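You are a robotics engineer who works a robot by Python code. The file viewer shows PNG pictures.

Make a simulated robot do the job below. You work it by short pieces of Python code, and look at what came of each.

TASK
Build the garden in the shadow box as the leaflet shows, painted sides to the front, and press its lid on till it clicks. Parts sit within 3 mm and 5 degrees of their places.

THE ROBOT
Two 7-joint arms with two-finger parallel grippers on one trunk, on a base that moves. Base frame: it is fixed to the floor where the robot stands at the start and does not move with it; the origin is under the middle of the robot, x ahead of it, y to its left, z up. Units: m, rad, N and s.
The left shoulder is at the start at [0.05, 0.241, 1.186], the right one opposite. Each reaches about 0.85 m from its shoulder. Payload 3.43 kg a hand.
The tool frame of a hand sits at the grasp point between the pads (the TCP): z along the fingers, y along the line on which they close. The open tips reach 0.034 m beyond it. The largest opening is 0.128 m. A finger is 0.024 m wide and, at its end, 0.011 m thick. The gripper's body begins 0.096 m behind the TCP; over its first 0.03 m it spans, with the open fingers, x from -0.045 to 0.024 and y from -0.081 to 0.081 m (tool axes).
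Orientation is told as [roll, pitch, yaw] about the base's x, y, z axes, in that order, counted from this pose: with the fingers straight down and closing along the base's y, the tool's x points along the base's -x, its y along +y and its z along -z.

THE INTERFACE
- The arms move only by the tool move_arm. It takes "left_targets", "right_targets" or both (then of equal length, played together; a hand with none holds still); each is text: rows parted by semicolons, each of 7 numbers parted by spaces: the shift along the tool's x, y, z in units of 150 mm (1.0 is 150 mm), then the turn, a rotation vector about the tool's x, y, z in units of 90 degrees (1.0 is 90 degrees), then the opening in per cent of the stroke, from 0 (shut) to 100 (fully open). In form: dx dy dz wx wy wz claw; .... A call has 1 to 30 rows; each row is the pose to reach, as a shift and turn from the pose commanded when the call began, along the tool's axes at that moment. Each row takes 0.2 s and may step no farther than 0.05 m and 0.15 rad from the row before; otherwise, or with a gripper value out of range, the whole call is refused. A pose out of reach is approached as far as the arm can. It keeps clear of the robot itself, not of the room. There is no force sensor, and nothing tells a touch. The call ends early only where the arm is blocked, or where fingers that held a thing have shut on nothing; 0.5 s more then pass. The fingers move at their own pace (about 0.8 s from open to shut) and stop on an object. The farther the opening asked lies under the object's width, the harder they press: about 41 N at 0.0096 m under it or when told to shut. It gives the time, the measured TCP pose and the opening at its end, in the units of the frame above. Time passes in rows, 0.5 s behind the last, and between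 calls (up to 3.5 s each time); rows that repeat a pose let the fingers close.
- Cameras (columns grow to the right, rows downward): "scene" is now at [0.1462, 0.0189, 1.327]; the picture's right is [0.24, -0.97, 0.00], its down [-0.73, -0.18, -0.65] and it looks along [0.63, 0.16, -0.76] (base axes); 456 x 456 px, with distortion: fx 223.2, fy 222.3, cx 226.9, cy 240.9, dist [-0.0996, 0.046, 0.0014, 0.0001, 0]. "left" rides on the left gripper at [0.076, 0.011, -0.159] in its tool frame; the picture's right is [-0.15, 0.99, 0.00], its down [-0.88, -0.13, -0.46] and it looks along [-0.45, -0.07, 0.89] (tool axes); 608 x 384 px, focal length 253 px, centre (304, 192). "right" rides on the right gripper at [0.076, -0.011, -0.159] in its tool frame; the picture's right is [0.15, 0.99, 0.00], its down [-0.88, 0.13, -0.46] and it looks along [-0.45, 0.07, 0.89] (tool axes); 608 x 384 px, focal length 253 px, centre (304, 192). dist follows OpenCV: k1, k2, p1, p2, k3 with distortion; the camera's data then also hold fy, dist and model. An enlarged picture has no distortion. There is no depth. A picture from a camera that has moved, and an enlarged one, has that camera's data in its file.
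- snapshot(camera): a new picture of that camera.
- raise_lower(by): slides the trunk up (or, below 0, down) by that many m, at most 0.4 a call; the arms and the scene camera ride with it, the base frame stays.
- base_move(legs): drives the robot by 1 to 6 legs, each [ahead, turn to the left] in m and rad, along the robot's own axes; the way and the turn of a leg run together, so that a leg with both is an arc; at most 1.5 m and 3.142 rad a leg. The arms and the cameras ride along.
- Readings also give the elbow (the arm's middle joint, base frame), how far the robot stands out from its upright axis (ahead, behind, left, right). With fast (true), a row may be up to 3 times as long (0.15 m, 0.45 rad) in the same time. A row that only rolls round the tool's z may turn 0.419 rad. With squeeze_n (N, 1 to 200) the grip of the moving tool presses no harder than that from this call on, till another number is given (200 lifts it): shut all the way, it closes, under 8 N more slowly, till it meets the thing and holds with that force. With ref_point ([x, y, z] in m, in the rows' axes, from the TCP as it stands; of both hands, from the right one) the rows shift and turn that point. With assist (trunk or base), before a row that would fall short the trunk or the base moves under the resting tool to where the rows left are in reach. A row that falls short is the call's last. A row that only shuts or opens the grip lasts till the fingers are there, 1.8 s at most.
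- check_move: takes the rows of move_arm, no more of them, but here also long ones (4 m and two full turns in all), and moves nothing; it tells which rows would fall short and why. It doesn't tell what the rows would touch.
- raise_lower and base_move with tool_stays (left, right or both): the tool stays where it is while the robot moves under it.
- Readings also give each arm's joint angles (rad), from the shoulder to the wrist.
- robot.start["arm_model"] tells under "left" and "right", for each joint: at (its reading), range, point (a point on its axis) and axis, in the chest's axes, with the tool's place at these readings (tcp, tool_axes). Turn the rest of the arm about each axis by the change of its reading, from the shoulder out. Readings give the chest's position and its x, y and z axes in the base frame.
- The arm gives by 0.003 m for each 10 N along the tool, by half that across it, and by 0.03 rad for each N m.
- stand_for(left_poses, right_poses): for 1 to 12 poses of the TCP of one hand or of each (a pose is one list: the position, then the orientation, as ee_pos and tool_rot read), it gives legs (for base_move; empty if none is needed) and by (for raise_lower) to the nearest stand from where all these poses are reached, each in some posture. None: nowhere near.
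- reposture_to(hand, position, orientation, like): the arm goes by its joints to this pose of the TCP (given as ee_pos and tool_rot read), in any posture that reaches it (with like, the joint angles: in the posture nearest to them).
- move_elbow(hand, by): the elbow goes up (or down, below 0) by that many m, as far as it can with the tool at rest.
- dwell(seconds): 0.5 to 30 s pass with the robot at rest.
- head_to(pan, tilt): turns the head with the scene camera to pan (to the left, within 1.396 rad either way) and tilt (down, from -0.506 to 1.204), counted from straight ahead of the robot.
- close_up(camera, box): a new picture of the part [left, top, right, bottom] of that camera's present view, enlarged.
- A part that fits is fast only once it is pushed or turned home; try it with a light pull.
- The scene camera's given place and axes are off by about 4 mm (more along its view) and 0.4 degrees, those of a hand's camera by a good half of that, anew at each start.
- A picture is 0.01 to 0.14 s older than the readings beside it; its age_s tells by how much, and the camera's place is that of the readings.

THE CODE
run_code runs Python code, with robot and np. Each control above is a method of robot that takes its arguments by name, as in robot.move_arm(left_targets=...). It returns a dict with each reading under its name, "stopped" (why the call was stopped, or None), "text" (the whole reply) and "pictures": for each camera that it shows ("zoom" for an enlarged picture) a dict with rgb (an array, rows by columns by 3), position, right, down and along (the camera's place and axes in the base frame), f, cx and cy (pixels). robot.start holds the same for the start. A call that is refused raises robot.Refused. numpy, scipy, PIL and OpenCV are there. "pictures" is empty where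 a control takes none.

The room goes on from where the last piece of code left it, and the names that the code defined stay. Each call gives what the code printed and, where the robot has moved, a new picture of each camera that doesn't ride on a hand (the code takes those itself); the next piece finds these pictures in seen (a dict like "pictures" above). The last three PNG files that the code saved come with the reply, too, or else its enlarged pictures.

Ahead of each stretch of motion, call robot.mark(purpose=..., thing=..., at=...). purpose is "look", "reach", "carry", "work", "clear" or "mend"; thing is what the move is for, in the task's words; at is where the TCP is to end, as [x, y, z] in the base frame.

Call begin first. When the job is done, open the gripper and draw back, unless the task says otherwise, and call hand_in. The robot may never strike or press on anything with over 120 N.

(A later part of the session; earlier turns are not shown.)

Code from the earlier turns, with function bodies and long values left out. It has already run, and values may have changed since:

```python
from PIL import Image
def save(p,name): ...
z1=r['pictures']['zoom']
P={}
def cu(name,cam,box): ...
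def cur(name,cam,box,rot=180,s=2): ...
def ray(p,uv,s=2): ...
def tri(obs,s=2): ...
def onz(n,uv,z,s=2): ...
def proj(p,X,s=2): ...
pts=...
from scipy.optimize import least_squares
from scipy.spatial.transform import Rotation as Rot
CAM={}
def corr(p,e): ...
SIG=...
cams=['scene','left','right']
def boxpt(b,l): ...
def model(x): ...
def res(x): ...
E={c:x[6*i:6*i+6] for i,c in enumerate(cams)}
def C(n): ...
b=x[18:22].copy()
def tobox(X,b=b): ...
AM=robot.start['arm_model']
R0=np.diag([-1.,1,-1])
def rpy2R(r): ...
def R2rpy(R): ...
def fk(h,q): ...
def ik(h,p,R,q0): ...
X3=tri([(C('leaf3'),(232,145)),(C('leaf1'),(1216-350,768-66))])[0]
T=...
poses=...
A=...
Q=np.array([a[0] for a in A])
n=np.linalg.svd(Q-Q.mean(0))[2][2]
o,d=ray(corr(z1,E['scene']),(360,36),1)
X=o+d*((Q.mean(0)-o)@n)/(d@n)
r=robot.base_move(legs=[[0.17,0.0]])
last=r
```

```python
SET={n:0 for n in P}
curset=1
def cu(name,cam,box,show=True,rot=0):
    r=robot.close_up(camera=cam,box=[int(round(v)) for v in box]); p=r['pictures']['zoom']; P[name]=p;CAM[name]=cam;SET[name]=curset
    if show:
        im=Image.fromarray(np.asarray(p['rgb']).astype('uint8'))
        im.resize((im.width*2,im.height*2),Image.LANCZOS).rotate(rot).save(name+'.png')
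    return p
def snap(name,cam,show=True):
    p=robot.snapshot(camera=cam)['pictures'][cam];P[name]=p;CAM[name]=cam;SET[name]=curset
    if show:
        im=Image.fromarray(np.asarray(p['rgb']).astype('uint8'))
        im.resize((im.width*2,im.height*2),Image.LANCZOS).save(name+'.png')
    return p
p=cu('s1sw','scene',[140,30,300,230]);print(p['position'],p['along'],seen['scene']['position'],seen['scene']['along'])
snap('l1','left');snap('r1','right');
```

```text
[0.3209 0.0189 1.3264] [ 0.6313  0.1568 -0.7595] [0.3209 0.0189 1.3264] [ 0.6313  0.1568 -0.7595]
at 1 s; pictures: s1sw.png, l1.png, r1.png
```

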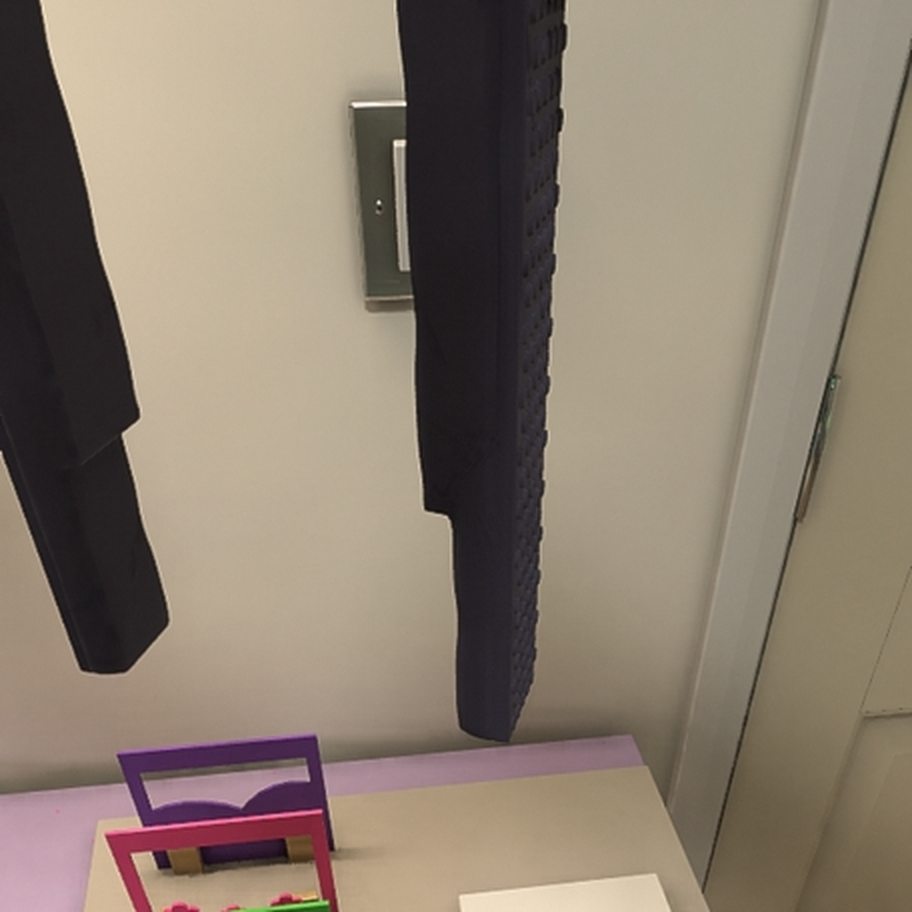

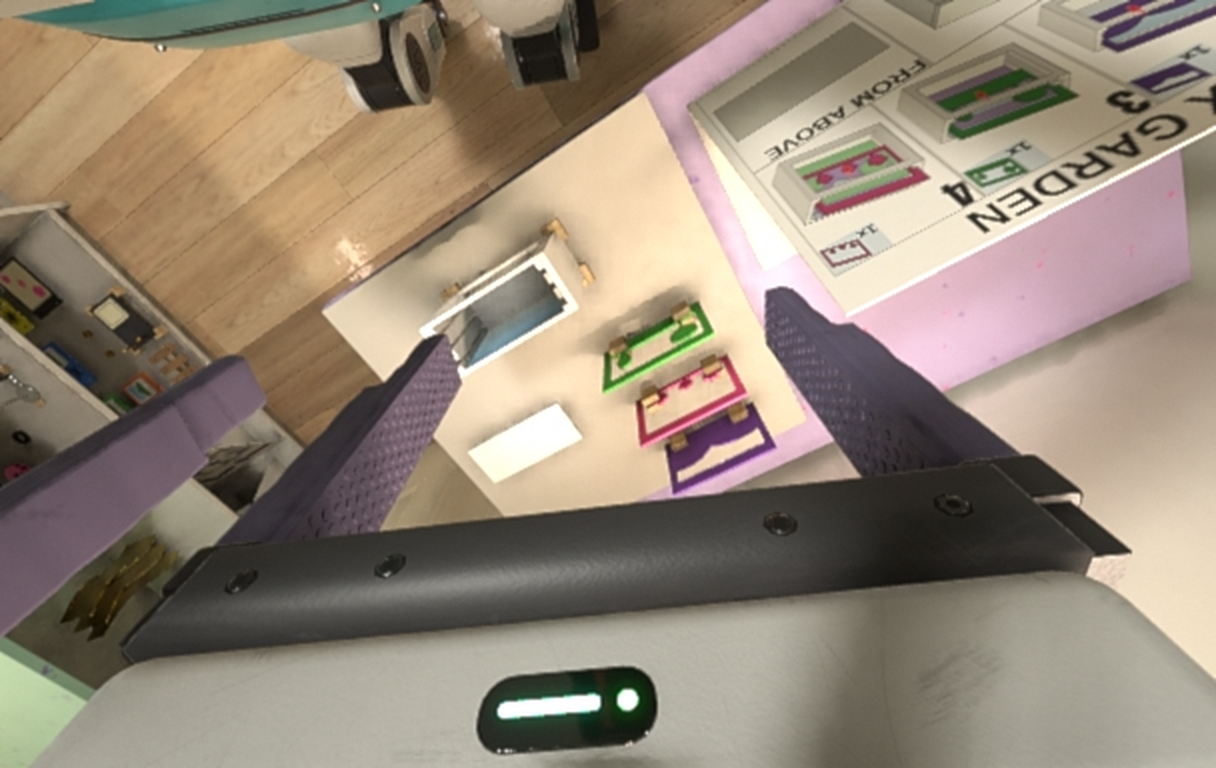

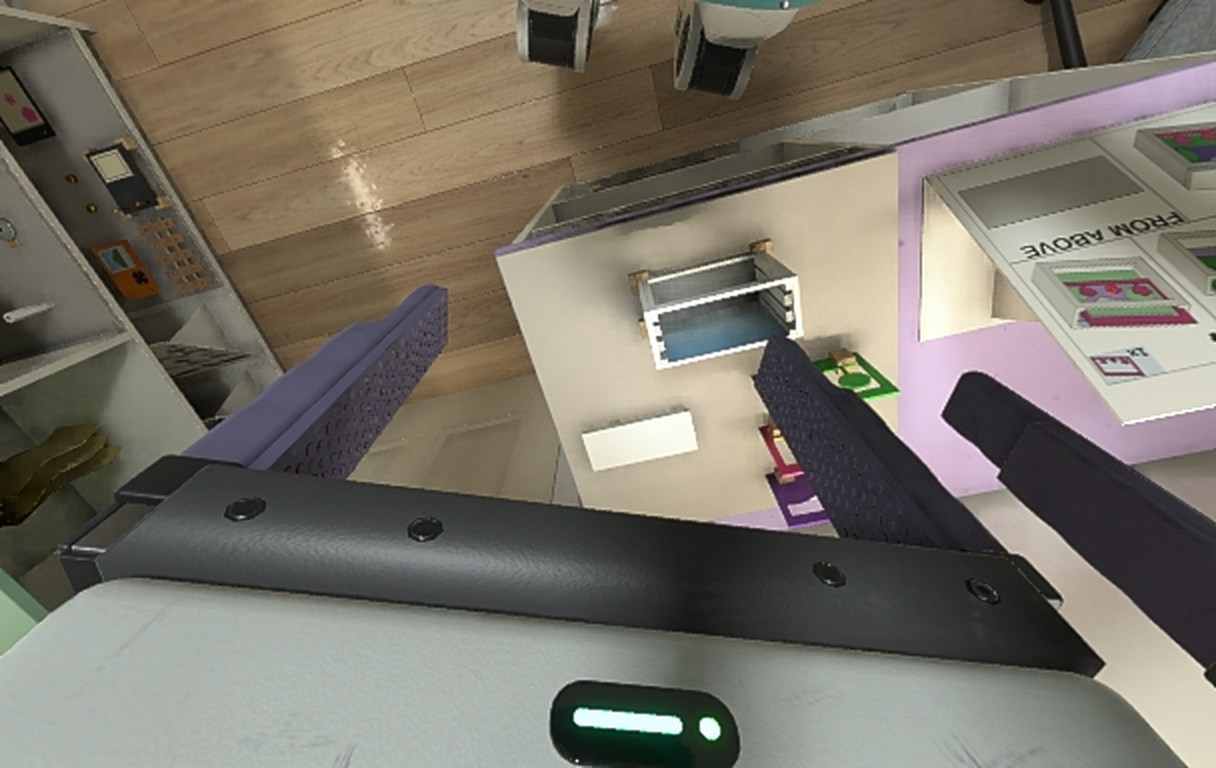

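```python
cu('s1box','scene',[172,240,256,324]);cu('l1box','left',[190,105,320,190]);cu('r1box','right',[305,117,413,187]);
cu('s1rack','scene',[128,184,208,264],False);cu('l1rack','left',[270,145,430,250],False);cu('r1rack','right',[345,170,495,266],False)
cu('s1lid','scene',[208,195,284,271],False);cu('l1lid','left',[212,189,313,253],False);cu('r1lid','right',[270,188,371,252],False);
```

```text
at 1 s; pictures: s1box.png, l1box.png, r1box.png
```

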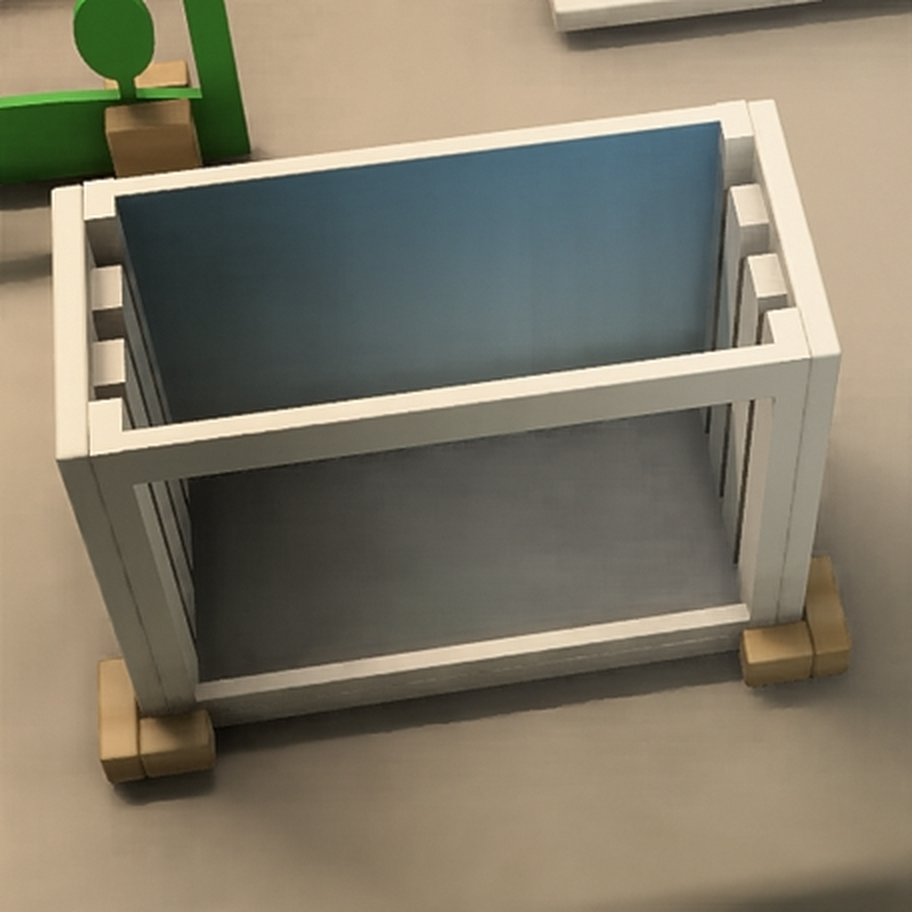

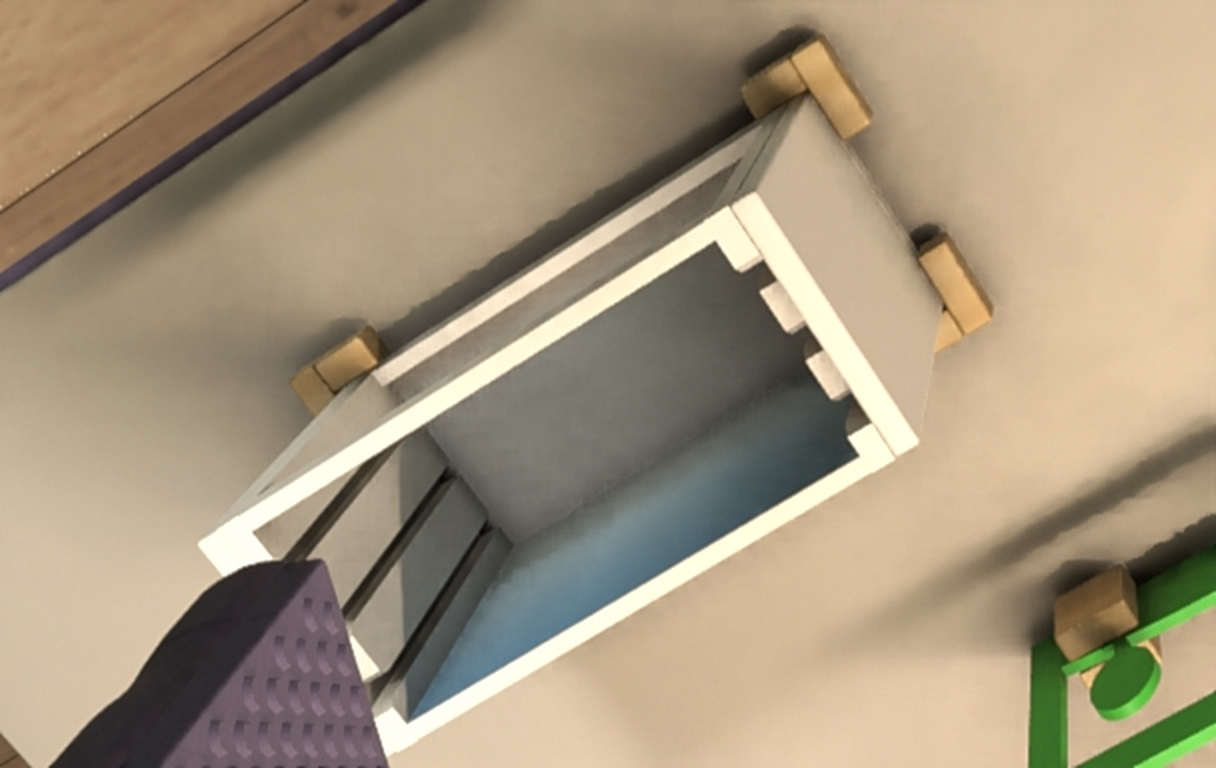

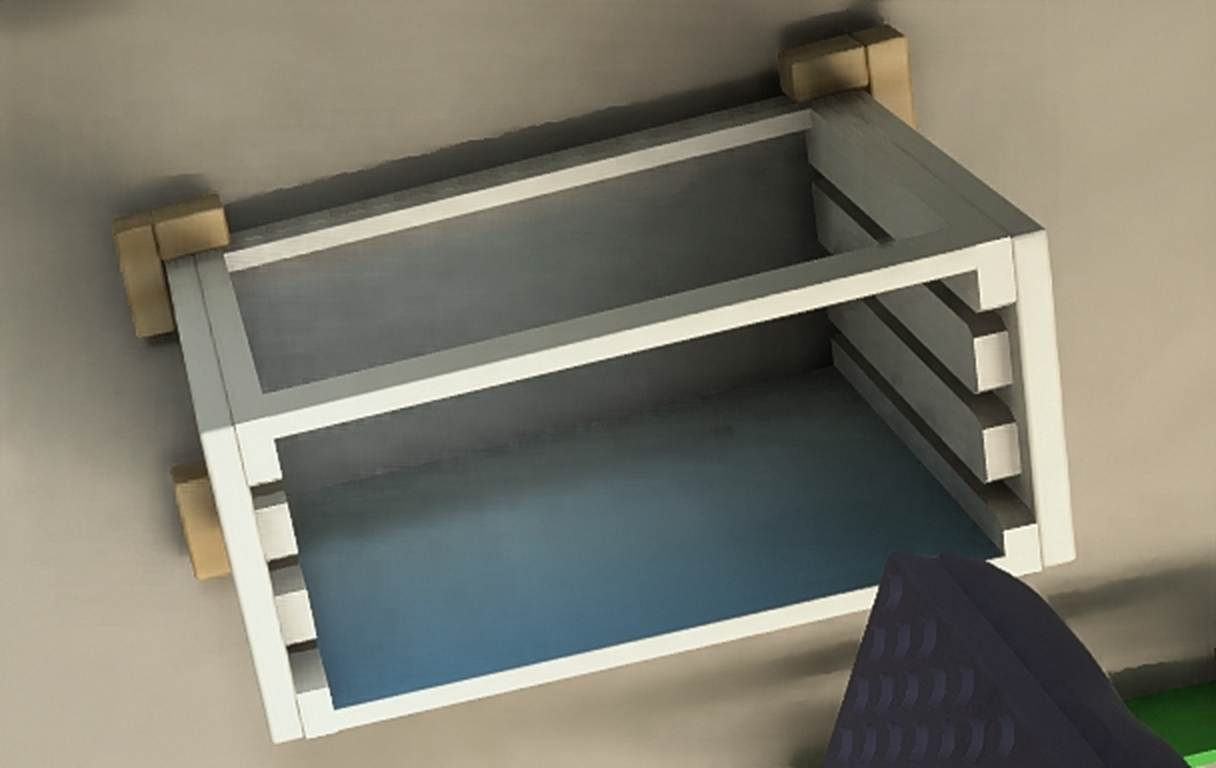

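```python
def show(name,s=2):
    im=Image.fromarray(np.asarray(P[name]['rgb']).astype('uint8'))
    im.resize((im.width*s,im.height*s),Image.LANCZOS).save(name+'.png')
for n in ['s1rack','l1rack','r1rack']: show(n)
```

```text
at 1 s; pictures: s1rack.png, l1rack.png, r1rack.png
```

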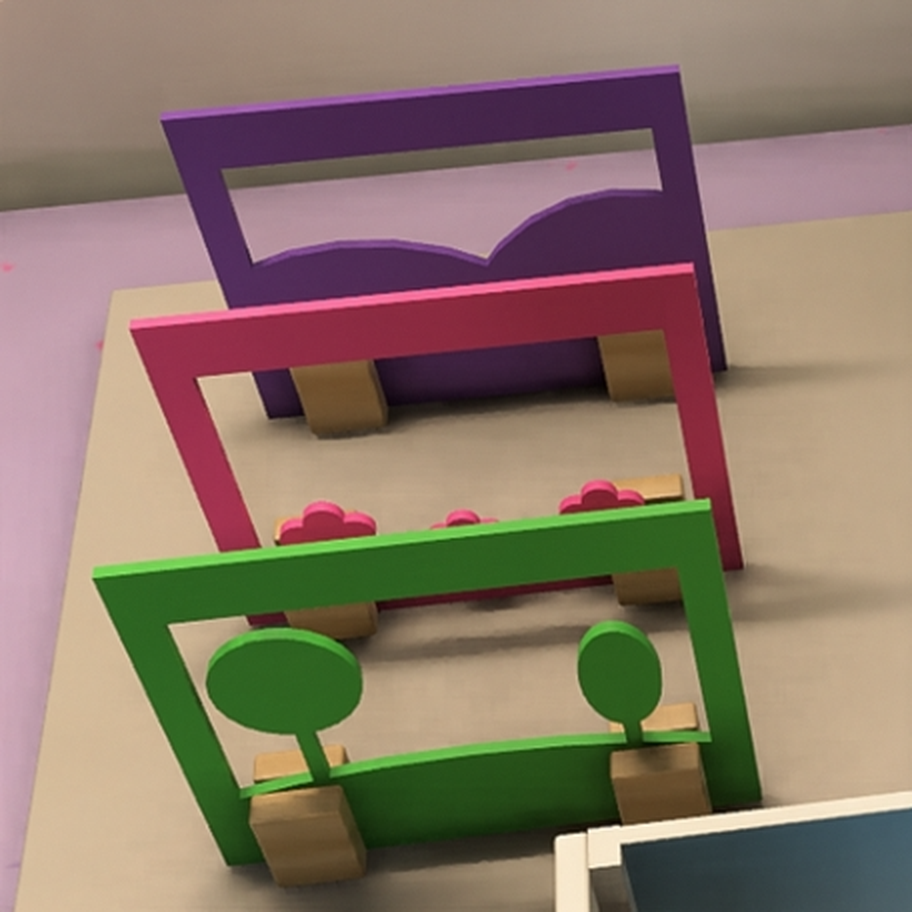

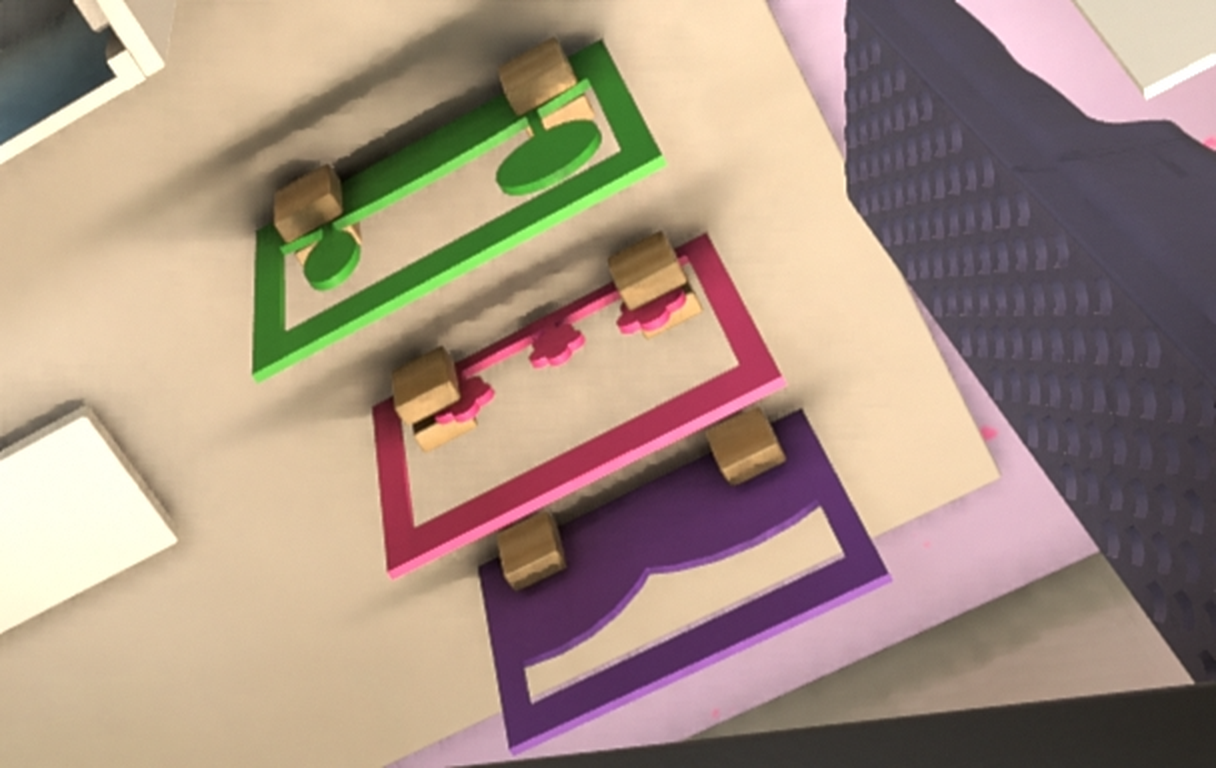

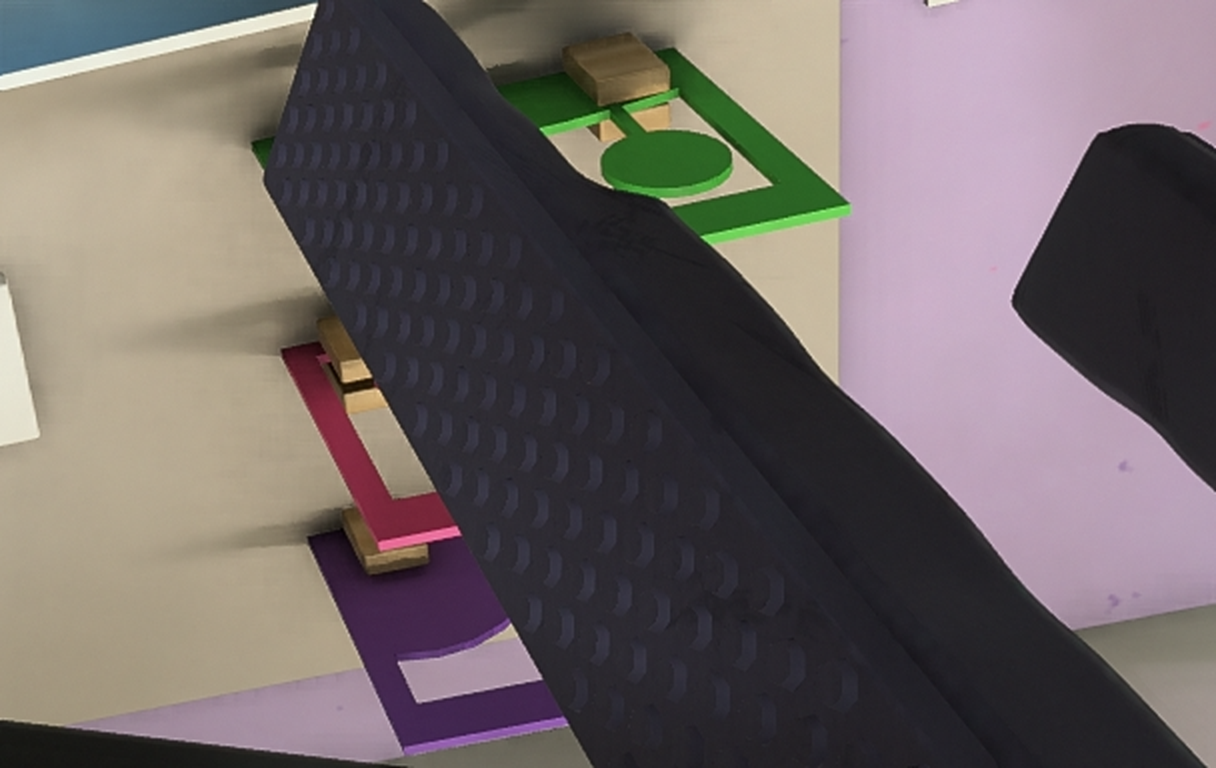

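```python
for n in ['s1lid','l1lid','r1lid']: show(n)
```

```text
at 1 s; pictures: s1lid.png, l1lid.png, r1lid.png
```

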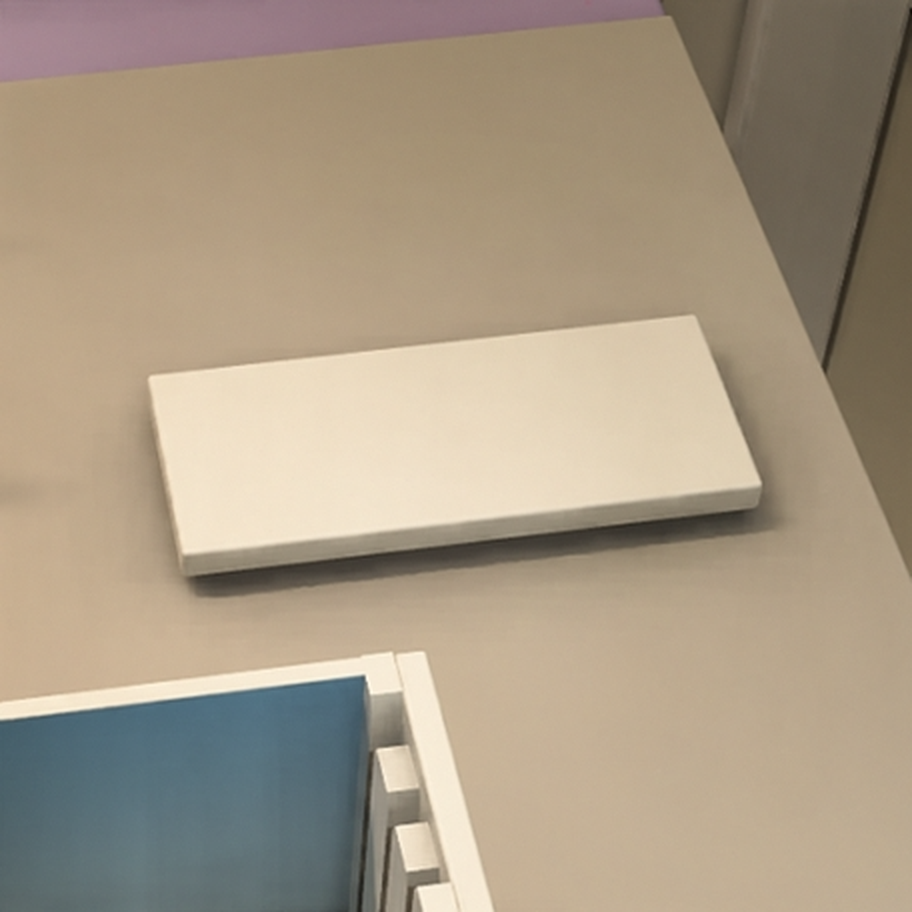

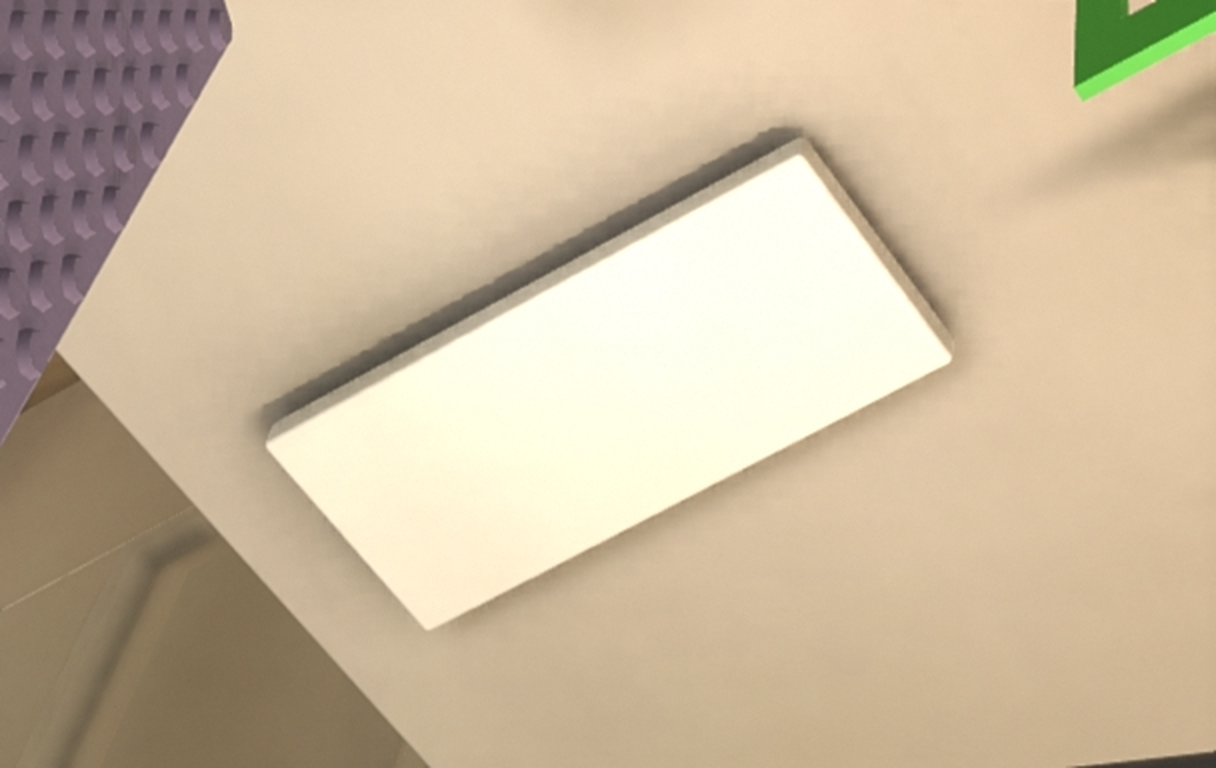

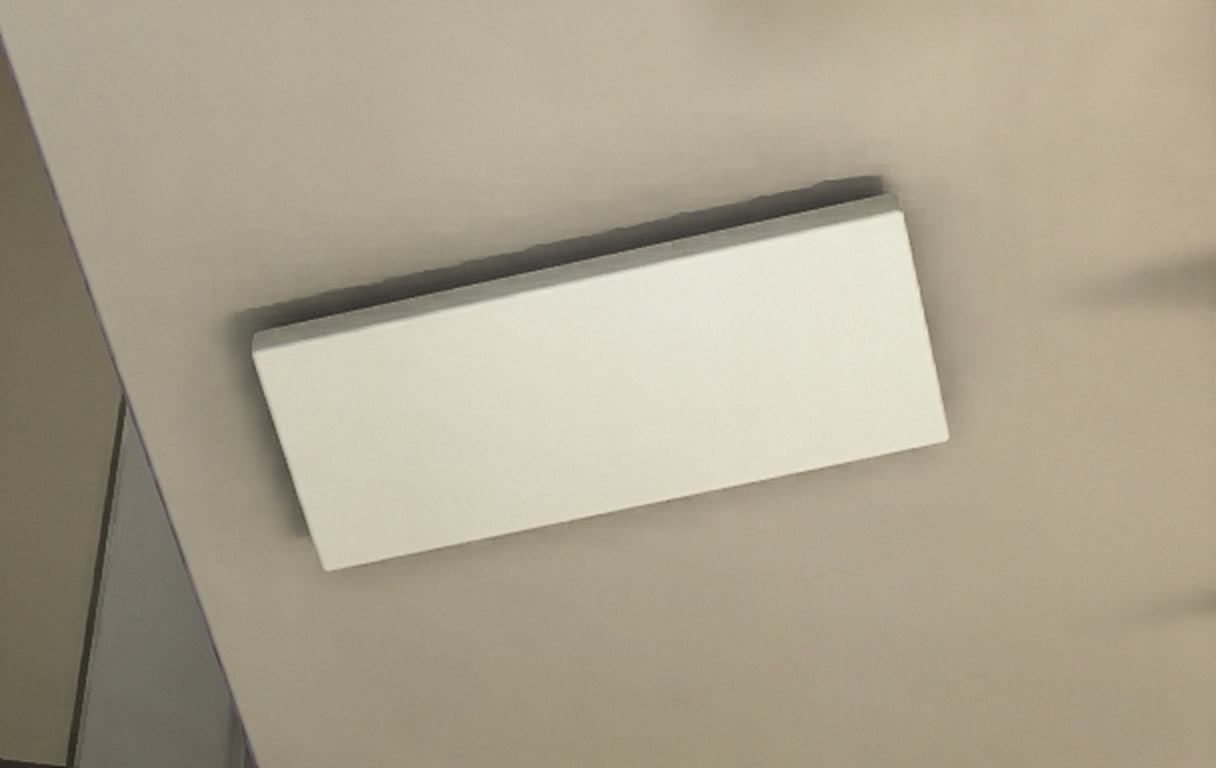

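```python
OBS=[(n,k,uv) for k,o in pts.items() for n,uv in o]
def add(n,**kw):
    global OBS
    OBS=[o for o in OBS if not(o[0]==n and o[1] in kw)]+[(n,k,uv) for k,uv in kw.items()]
add('s1box',FL=(56,459),FR=(841,354),BL=(51,187),BR=(774,99),iBL=(116,196),iBR=(720,122),iFL=(122,431),iFR=(774,343),winTL=(133,485),winTR=(775,397),winBL=(197,702),winBR=(749,619))
add('l1box',FL=(756,191),FR=(197,544),BL=(919,442),iBL=(859,456),iBR=(408,721),iFL=(715,241),iFR=(253,531),winBR=(372,373))
add('r1box',FL=(1046,229),FR=(201,432),BL=(1076,559),BR=(274,744),iBR=(334,709),iFL=(977,270),iFR=(275,438),winBR=(223,255),winBL=(811,110),winTR=(263,394))
add('sbox',iBL=(157,227),iBR=(688,175));add('rbox',iBL=(963,604),iBR=(342,728),iFL=(925,379),iFR=(279,513));add('lbox',iBL=(788,539),iFL=(658,366),iBR=(349,756),iFR=(206,600))
add('s1rack',vTL=(162,121),vTR=(680,72),vBL=(269,419),vBR=(728,369),pTL=(130,331),pTR=(694,273),pBR=(744,568),gTL=(93,579),gTR=(711,511),gBL=(228,866),gBR=(762,799),vWL=(221,169),vWR=(652,128),pWL=(195,377),pWR=(664,329),gWL=(168,624),gWR=(678,568))
add('l1rack',gTL=(660,154),gTR=(252,373),gBL=(603,40),gBR=(257,231),pTL=(782,377),pTR=(388,571),pBL=(707,233),pBR=(372,408),vTL=(888,573),vTR=(509,748),vBL=(802,408),vBR=(479,568),gWL=(621,151),gWR=(286,331),pWL=(738,365),pWR=(415,527),vWL=(845,555),vWR=(531,704))
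add('r1rack',gTL=(850,204),gBL=(674,48),gBR=(250,144),gWL=(774,185),pBR=(280,350),pTR=(378,541),pWR=(392,499),vBR=(306,537),vTR=(403,748),vWR=(415,705))
add('srack',gTL=(192,464),gTR=(716,416),gBL=(269,775),pTL=(197,287),pTR=(682,245),vTL=(202,133),vTR=(654,97),pBR=(687,555),gWL=(244,515),gWR=(681,475),pWL=(246,337),pWR=(651,302),vWL=(246,183),vWR=(626,152))
add('s1lid',lBL=(148,376),lBR=(695,315),lFL=(181,554),lFR=(762,483))
add('l1lid',lFL=(801,152),lFR=(265,444),lBL=(954,359),lBR=(428,631))
add('r1lid',lFL=(903,209),lFR=(252,353),lBL=(949,439),lBR=(326,572))
add('slid',lBL=(211,383),lBR=(668,340),lFR=(728,462))
PAR={'box':b.copy(),'dim':np.array([.135,.057,.113,.012,.099,.113,.049]),'pan':np.array([.123,.1,.103,.016]),
 'g':np.r_[.615,.238,.955,.396,0],'p':np.r_[.683,.267,.955,.396,0],'v':np.r_[.752,.296,.955,.396,0],'lid':np.r_[.743,.065,.868,.396,.135,.057]}
for c in cams: PAR['E'+c]=E[c].copy()
def model(Q):
    b=Q['box'];W,D,w,t,h,wi,di=Q['dim']
    L={'FL':(-D/2,W/2,0),'FR':(-D/2,-W/2,0),'BL':(D/2,W/2,0),'BR':(D/2,-W/2,0),'winTL':(-D/2,w/2,-t),'winTR':(-D/2,-w/2,-t),'winBL':(-D/2,w/2,-h),'winBR':(-D/2,-w/2,-h),
       'iFL':(-di/2,wi/2,0),'iFR':(-di/2,-wi/2,0),'iBL':(di/2,wi/2,0),'iBR':(di/2,-wi/2,0)}
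    M={k:boxpt(b,l) for k,l in L.items()}
    W,H,w,t=Q['pan']
    for c in 'gpv':
        q=Q[c]
        for k,(v,z) in {'TL':(W/2,0),'TR':(-W/2,0),'BL':(W/2,-H),'BR':(-W/2,-H),'WL':(w/2,-t),'WR':(-w/2,-t)}.items(): M[c+k]=boxpt(q,(z*q[4],v,z))
    q=Q['lid'];W,D=q[4:]
    for k,l in {'FL':(-D/2,W/2,0),'FR':(-D/2,-W/2,0),'BL':(D/2,W/2,0),'BR':(D/2,-W/2,0)}.items(): M['l'+k]=boxpt(q,l)
    for k in Q:
        if k.startswith('X_'): M[k]=Q[k]
    return M
NS=np.r_[[.0004]*3,[.001]*3]
def camq(n,Q):
    k='N%s%d'%(CAM[n],SET[n]); return corr(P[n],Q['E'+CAM[n]]+Q.get(k,0))
def C(n): return camq(n,PAR)
EXTRA=[]
def BA(verbose=True):
    global b,SD
    for n,k,uv in OBS: PAR.setdefault('N%s%d'%(CAM[n],SET[n]),np.zeros(6))
    keys=list(PAR);ix=np.cumsum([0]+[len(PAR[k]) for k in keys])
    un=lambda x:{k:x[ix[i]:ix[i+1]] for i,k in enumerate(keys)}
    G={}
    for n,k,uv in OBS: G.setdefault(n,[]).append((k,uv))
    def res(x):
        Q=un(x);M=model(Q);r=[]
        for n,o in G.items(): r.append(((proj(camq(n,Q),np.array([M[k] for k,_ in o]))-np.array([u for _,u in o]))/1.2).ravel())
        for k in keys:
            if k[0]=='E': r.append(Q[k]/SIG[k[1:]])
            if k[0]=='N': r.append(Q[k]/NS)
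        for f in EXTRA: r.append(f(Q))
        return np.concatenate(r)
    s=least_squares(res,np.concatenate([PAR[k] for k in keys]),x_scale=1e-3,loss='soft_l1',f_scale=2.5)
    PAR.update(un(s.x));SD=un(np.sqrt(np.diag(np.linalg.pinv(s.jac.T@s.jac))));b=PAR['box']
    print('cost',s.cost,len(s.fun))
    M=model(PAR)
    for n,k,uv in OBS:
        e=proj(C(n),M[k])-uv
        if np.abs(e).max()>3: print('  off',n,k,e.round(1))
    for k in keys:
        if verbose or k[0]!='N': print(k,PAR[k],'+-',(SD[k]*1000).round(1))
def tobox(X):
    c,s=np.cos(b[3]),np.sin(b[3]);d=np.array(X)-b[:3]
    return np.array([c*d[0]+s*d[1],-s*d[0]+c*d[1],d[2]])
BA()
for c in ['g','p','v','lid']: print(c,tobox(PAR[c][:3]))
def onu(p,uv,u,s=2):
    o,d=ray(p,uv,s);a=tobox(o);e=tobox(o+d)-a;return a+e*(u-a[0])/e[0]
print('switch',onu(C('s1sw'),(352,104),.385),onu(C('s1sw'),(366,300),.385))
print('table back',tobox(onz(C('s1sw'),(630,736),PAR['v'][2]-PAR['pan'][1]-.004)))
```

```text
cost 110.99531593165652 328
  off s1rack gWL [-3.4  1.2]
  off l1rack gWR [-4.2  1.9]
  off r1rack gWL [ 4.6 -1.2]
  off srack pBR [14.7 -1.4]
box [0.5441 0.1017 0.9676 0.3994] +- [1.9 1.6 2.3 2.1]
dim [0.1357 0.0572 0.1134 0.0119 0.0991 0.113  0.0496] +- [0.4 0.2 0.3 0.2 0.4 0.3 0.2]
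pan [0.1235 0.0997 0.1049 0.0159] +- [0.4 0.5 0.3 0.1]
g [ 0.6146  0.2394  0.9529  0.3998 -0.0077] +- [2.  1.7 2.4 2.6 3.6]
p [ 0.6837  0.2687  0.9529  0.4    -0.0075] +- [2.1 1.8 2.4 2.9 4.3]
v [ 0.7527  0.2978  0.9532  0.4041 -0.0065] +- [2.3 1.9 2.5 3.  4.8]
lid [0.7428 0.0669 0.8676 0.4015 0.1358 0.057 ] +- [2.2 1.8 2.6 2.3 0.4 0.3]
Escene [ 0.0004  0.0064  0.0007 -0.0016  0.0041 -0.0029] +- [1.6 1.7 2.1 1.6 1.6 1.7]
Eleft [ 0.0001  0.0011 -0.0019  0.0004  0.0005 -0.0027] +- [1.6 1.6 2.1 1.4 1.5 1.9]
Eright [ 0.0002  0.0007  0.001   0.0014  0.003  -0.0043] +- [1.6 1.6 2.1 1.4 1.5 1.9]
Nscene0 [-0.0001 -0.0001  0.0001 -0.0001  0.0005 -0.0005] +- [0.4 0.4 0.4 0.8 0.8 0.8]
Nright0 [ 0.0004 -0.     -0.0002  0.      0.0013 -0.0002] +- [0.4 0.4 0.4 0.8 1.  0.8]
Nleft0 [-0.      0.0002 -0.0002 -0.0004 -0.0002 -0.0001] +- [0.4 0.4 0.4 0.9 0.8 0.9]
Nscene1 [ 0.0001  0.0002 -0.0001  0.0001 -0.0004  0.0004] +- [0.4 0.4 0.4 0.8 0.8 0.8]
Nleft1 [ 0.     -0.0001  0.0002  0.0005  0.0002 -0.0001] +- [0.4 0.4 0.4 0.9 0.8 0.9]
Nright1 [-0.0004  0.      0.0002  0.     -0.0011 -0.0001] +- [0.4 0.4 0.4 0.8 0.9 0.8]
g [ 0.1185  0.0995 -0.0146]
p [ 0.1936  0.0997 -0.0146]
v [ 0.2684  0.0996 -0.0143]
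lid [ 0.1695 -0.1092 -0.1   ]
switch [ 0.385  -0.0216  0.2707] [ 0.385  -0.0209  0.1886]
table back [ 0.3734 -0.2068 -0.118 ]
at 1 s; pictures: none, as the robot has not moved
```

```python
OBS=[o for o in OBS if not(o[1] in('gWL','gWR') or (o[0],o[1])==('srack','pBR'))]
from scipy.spatial.transform import Slerp
def pose(h,r=None):
    r=r or last; return np.array(r[h+'_ee_pos']),rpy2R(r[h+'_tool_rot'])
def blend(W,rad):
    W=[np.array(w,float) for w in W];out=[W[0]]
    for i in range(1,len(W)-1):
        a,c,d=W[i-1],W[i],W[i+1];r=rad[i-1] if np.ndim(rad) else rad
        la,ld=np.linalg.norm(a-c),np.linalg.norm(d-c)
        p0=c+(a-c)/la*min(r,la*(1 if i==1 else .5));p2=c+(d-c)/ld*min(r,ld*(1 if i==len(W)-2 else .5))
        out+=[(1-t)**2*p0+2*t*(1-t)*c+t*t*p2 for t in np.linspace(0,1,20)]
    out.append(W[-1]);return np.array(out)
def prof(n):
    if n<=2: return np.arange(1,n+1)/n
    v=np.minimum(np.minimum(np.arange(1,n+1),np.arange(n,0,-1))/2.5,1);return np.cumsum(v)/v.sum()
def plan(h,W,R1,g0,g1=None,step=.04,n=None,rad=.04,rspan=(0,1),gspan=(0,1)):
    p,R=pose(h);g1=g0 if g1 is None else g1
    c=blend([p]+list(W),rad);s=np.r_[0,np.cumsum(np.linalg.norm(np.diff(c,axis=0),axis=1))]
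    w=Rot.from_matrix(R.T@R1).as_rotvec() if R1 is not None else np.zeros(3)
    if n is None:
        n=1
        while max(np.diff(np.r_[0,prof(n)]))*max(s[-1]/step,np.linalg.norm(w)/.14/(rspan[1]-rspan[0]))>1: n+=1
    rows=[]
    for f in prof(n):
        X=np.array([np.interp(f*s[-1],s,c[:,i]) for i in range(3)])
        fr=np.clip((f-rspan[0])/(rspan[1]-rspan[0]),0,1);fg=np.clip((f-gspan[0])/(gspan[1]-gspan[0]),0,1)
        rows.append(np.r_[R.T@(X-p)/.15,w*fr/(np.pi/2),g0+(g1-g0)*fg])
    return np.array(rows)
def txt(rows): return '; '.join(' '.join('%.5f'%v for v in r) for r in rows)
def go(L=None,Rr=None,**kw):
    global last,curset
    if L is not None: kw['left_targets']=txt(L)
    if Rr is not None: kw['right_targets']=txt(Rr)
    last=robot.move_arm(**kw);curset+=1;HIST[curset]=last
    print('stopped',last['stopped'],'t',last['time_s'],'set',curset)
    for k in ['left_ee_pos','left_tool_rot','left_finger_gap','left_elbow','left_joint angles','chest position']: print(' ',k,last[k])
    print('  in box frame',tobox(last['left_ee_pos'])*1000)
    return last
HIST={0:robot.start,1:last}
YAW=0.400+np.pi/2;RG=rpy2R([0,0,YAW])
tgt=boxpt(PAR['v'],(0.0015,0,0.034+0.025))
L=plan('left',[tgt+[-.03,-.01,.07],tgt],RG,100,25,rspan=(0,.9),gspan=(0,.7),rad=.1)
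Rr=plan('right',[[0.52,-0.22,1.16]],None,100,n=9);Rr=np.vstack([Rr,np.repeat(Rr[-1:],len(L)-9,0)])
print(len(L),tgt);print(robot.check_move(left_targets=txt(L),right_targets=txt(Rr))['text'])
```

```text
18 [0.754  0.2983 1.0122]
every row is in reach
at 1 s; pictures: scene
```

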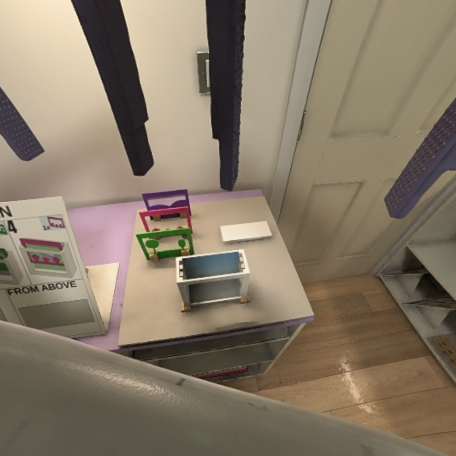

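```python
tgt=boxpt(PAR['v'],(-0.02,0,0.034+0.09))
L=plan('left',[tgt],RG,100,25,gspan=(0,.7))
Rr=plan('right',[[0.52,-0.22,1.16]],None,100,n=9);Rr=np.vstack([Rr,np.repeat(Rr[-1:],len(L)-9,0)])
robot.mark(purpose='reach',thing='purple hills panel',at=[float(v) for v in tgt])
go(L,Rr);print(tgt,YAW,last['right_ee_pos'],last['right_tool_rot'])
snap('l2','left');snap('r2','right');
```

```text
stopped None t 5.0 set 2
  left_ee_pos [0.732, 0.2894, 1.0779]
  left_tool_rot [-0.004, -0.002, 1.967]
  left_finger_gap 0.032
  left_elbow [0.4531, 0.4089, 1.3018]
  left_joint angles [2.077, 0.627, -2.053, 1.194, -1.138, 1.571, -0.705]
  chest position [0.1718, -0.0003, 1.1861]
  in box frame [246.1221  99.9077 110.339 ]
[0.7343 0.2899 1.0772] 1.9707963267948965 [0.5184, -0.2199, 1.1605] [0.0, 0.0, -0.001]
at 5 s; pictures: scene, l2.png, r2.png
```

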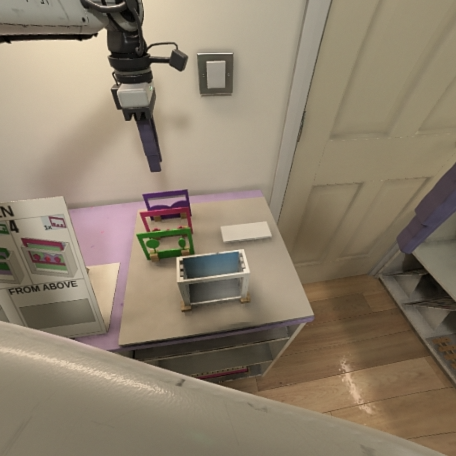

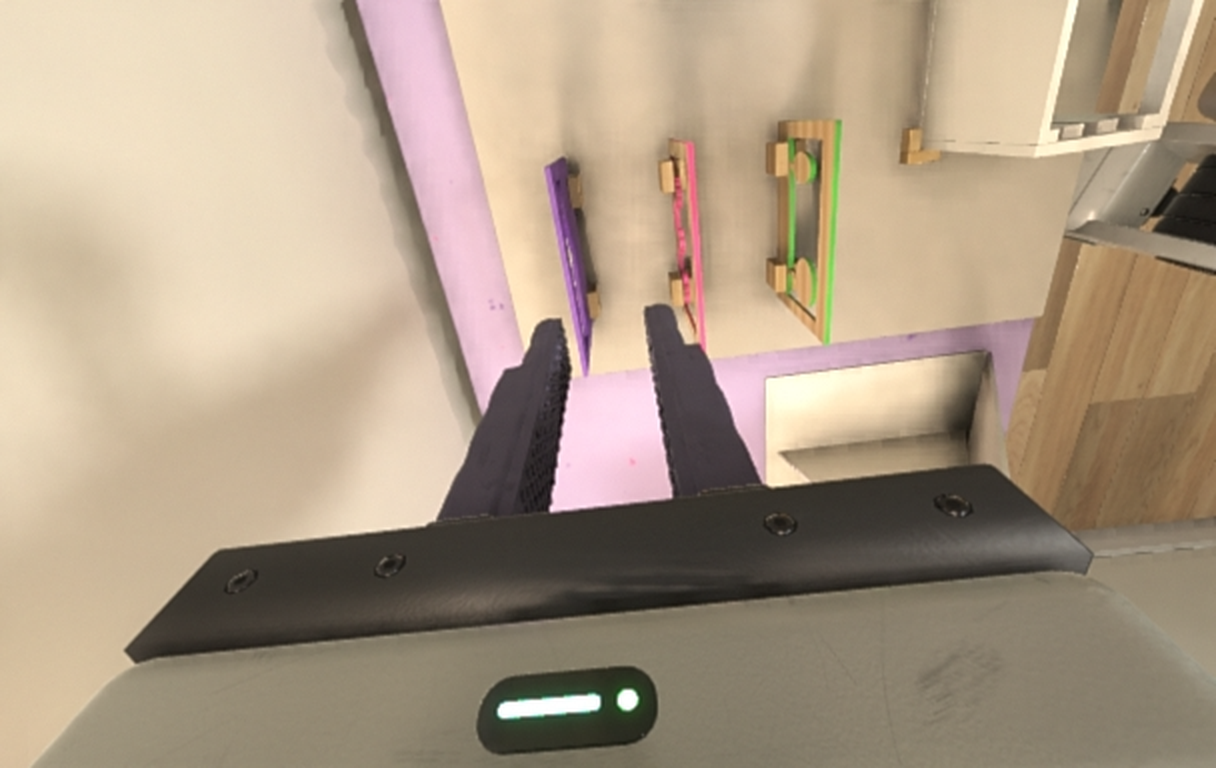

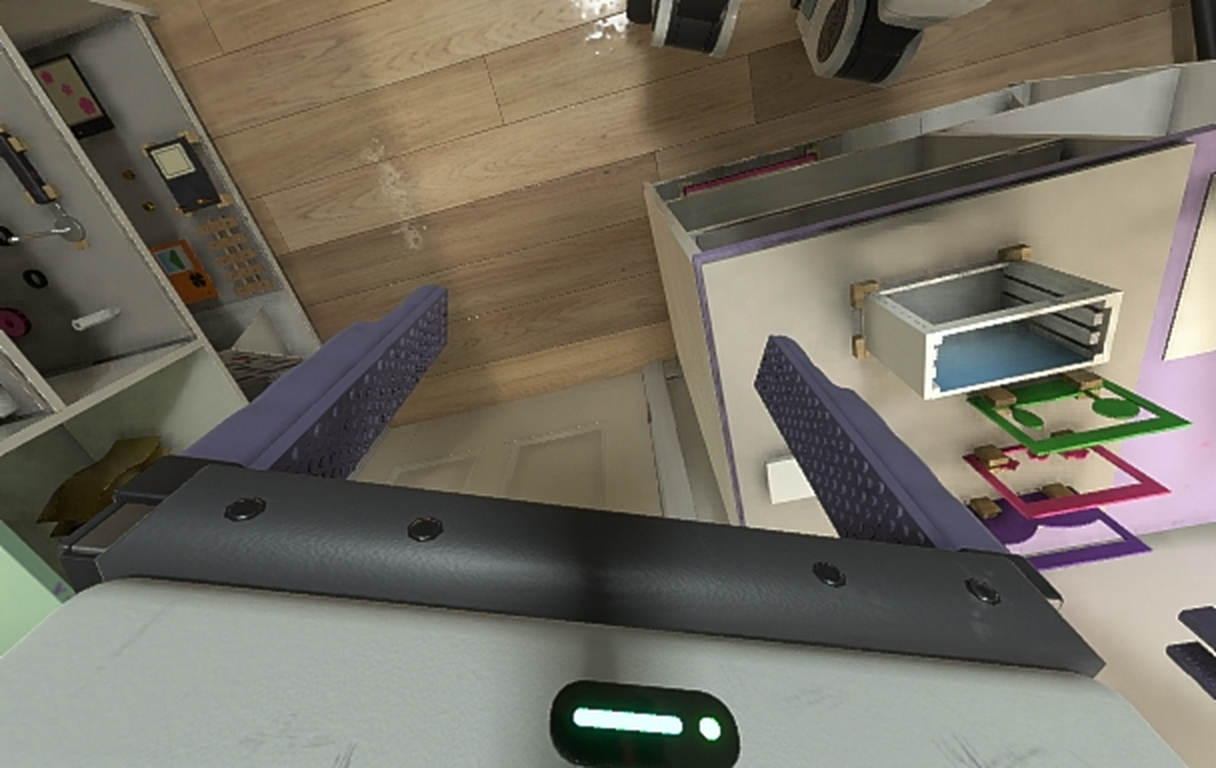

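```python
cu('l2rack','left',[240,50,460,195]);cu('s2rack','scene',[105,140,225,260]);cu('r2box','right',[410,115,608,290]);
cu('l2fing','left',[250,135,351,199],False);cu('s2fing','scene',[115,110,191,186],False);cu('l2box','left',[480,20,600,96],False);cu('r2fing','right',[507,290,608,354],False);cu('s2box','scene',[172,240,256,324],False);
```

```text
at 5 s; pictures: l2rack.png, s2rack.png, r2box.png
```

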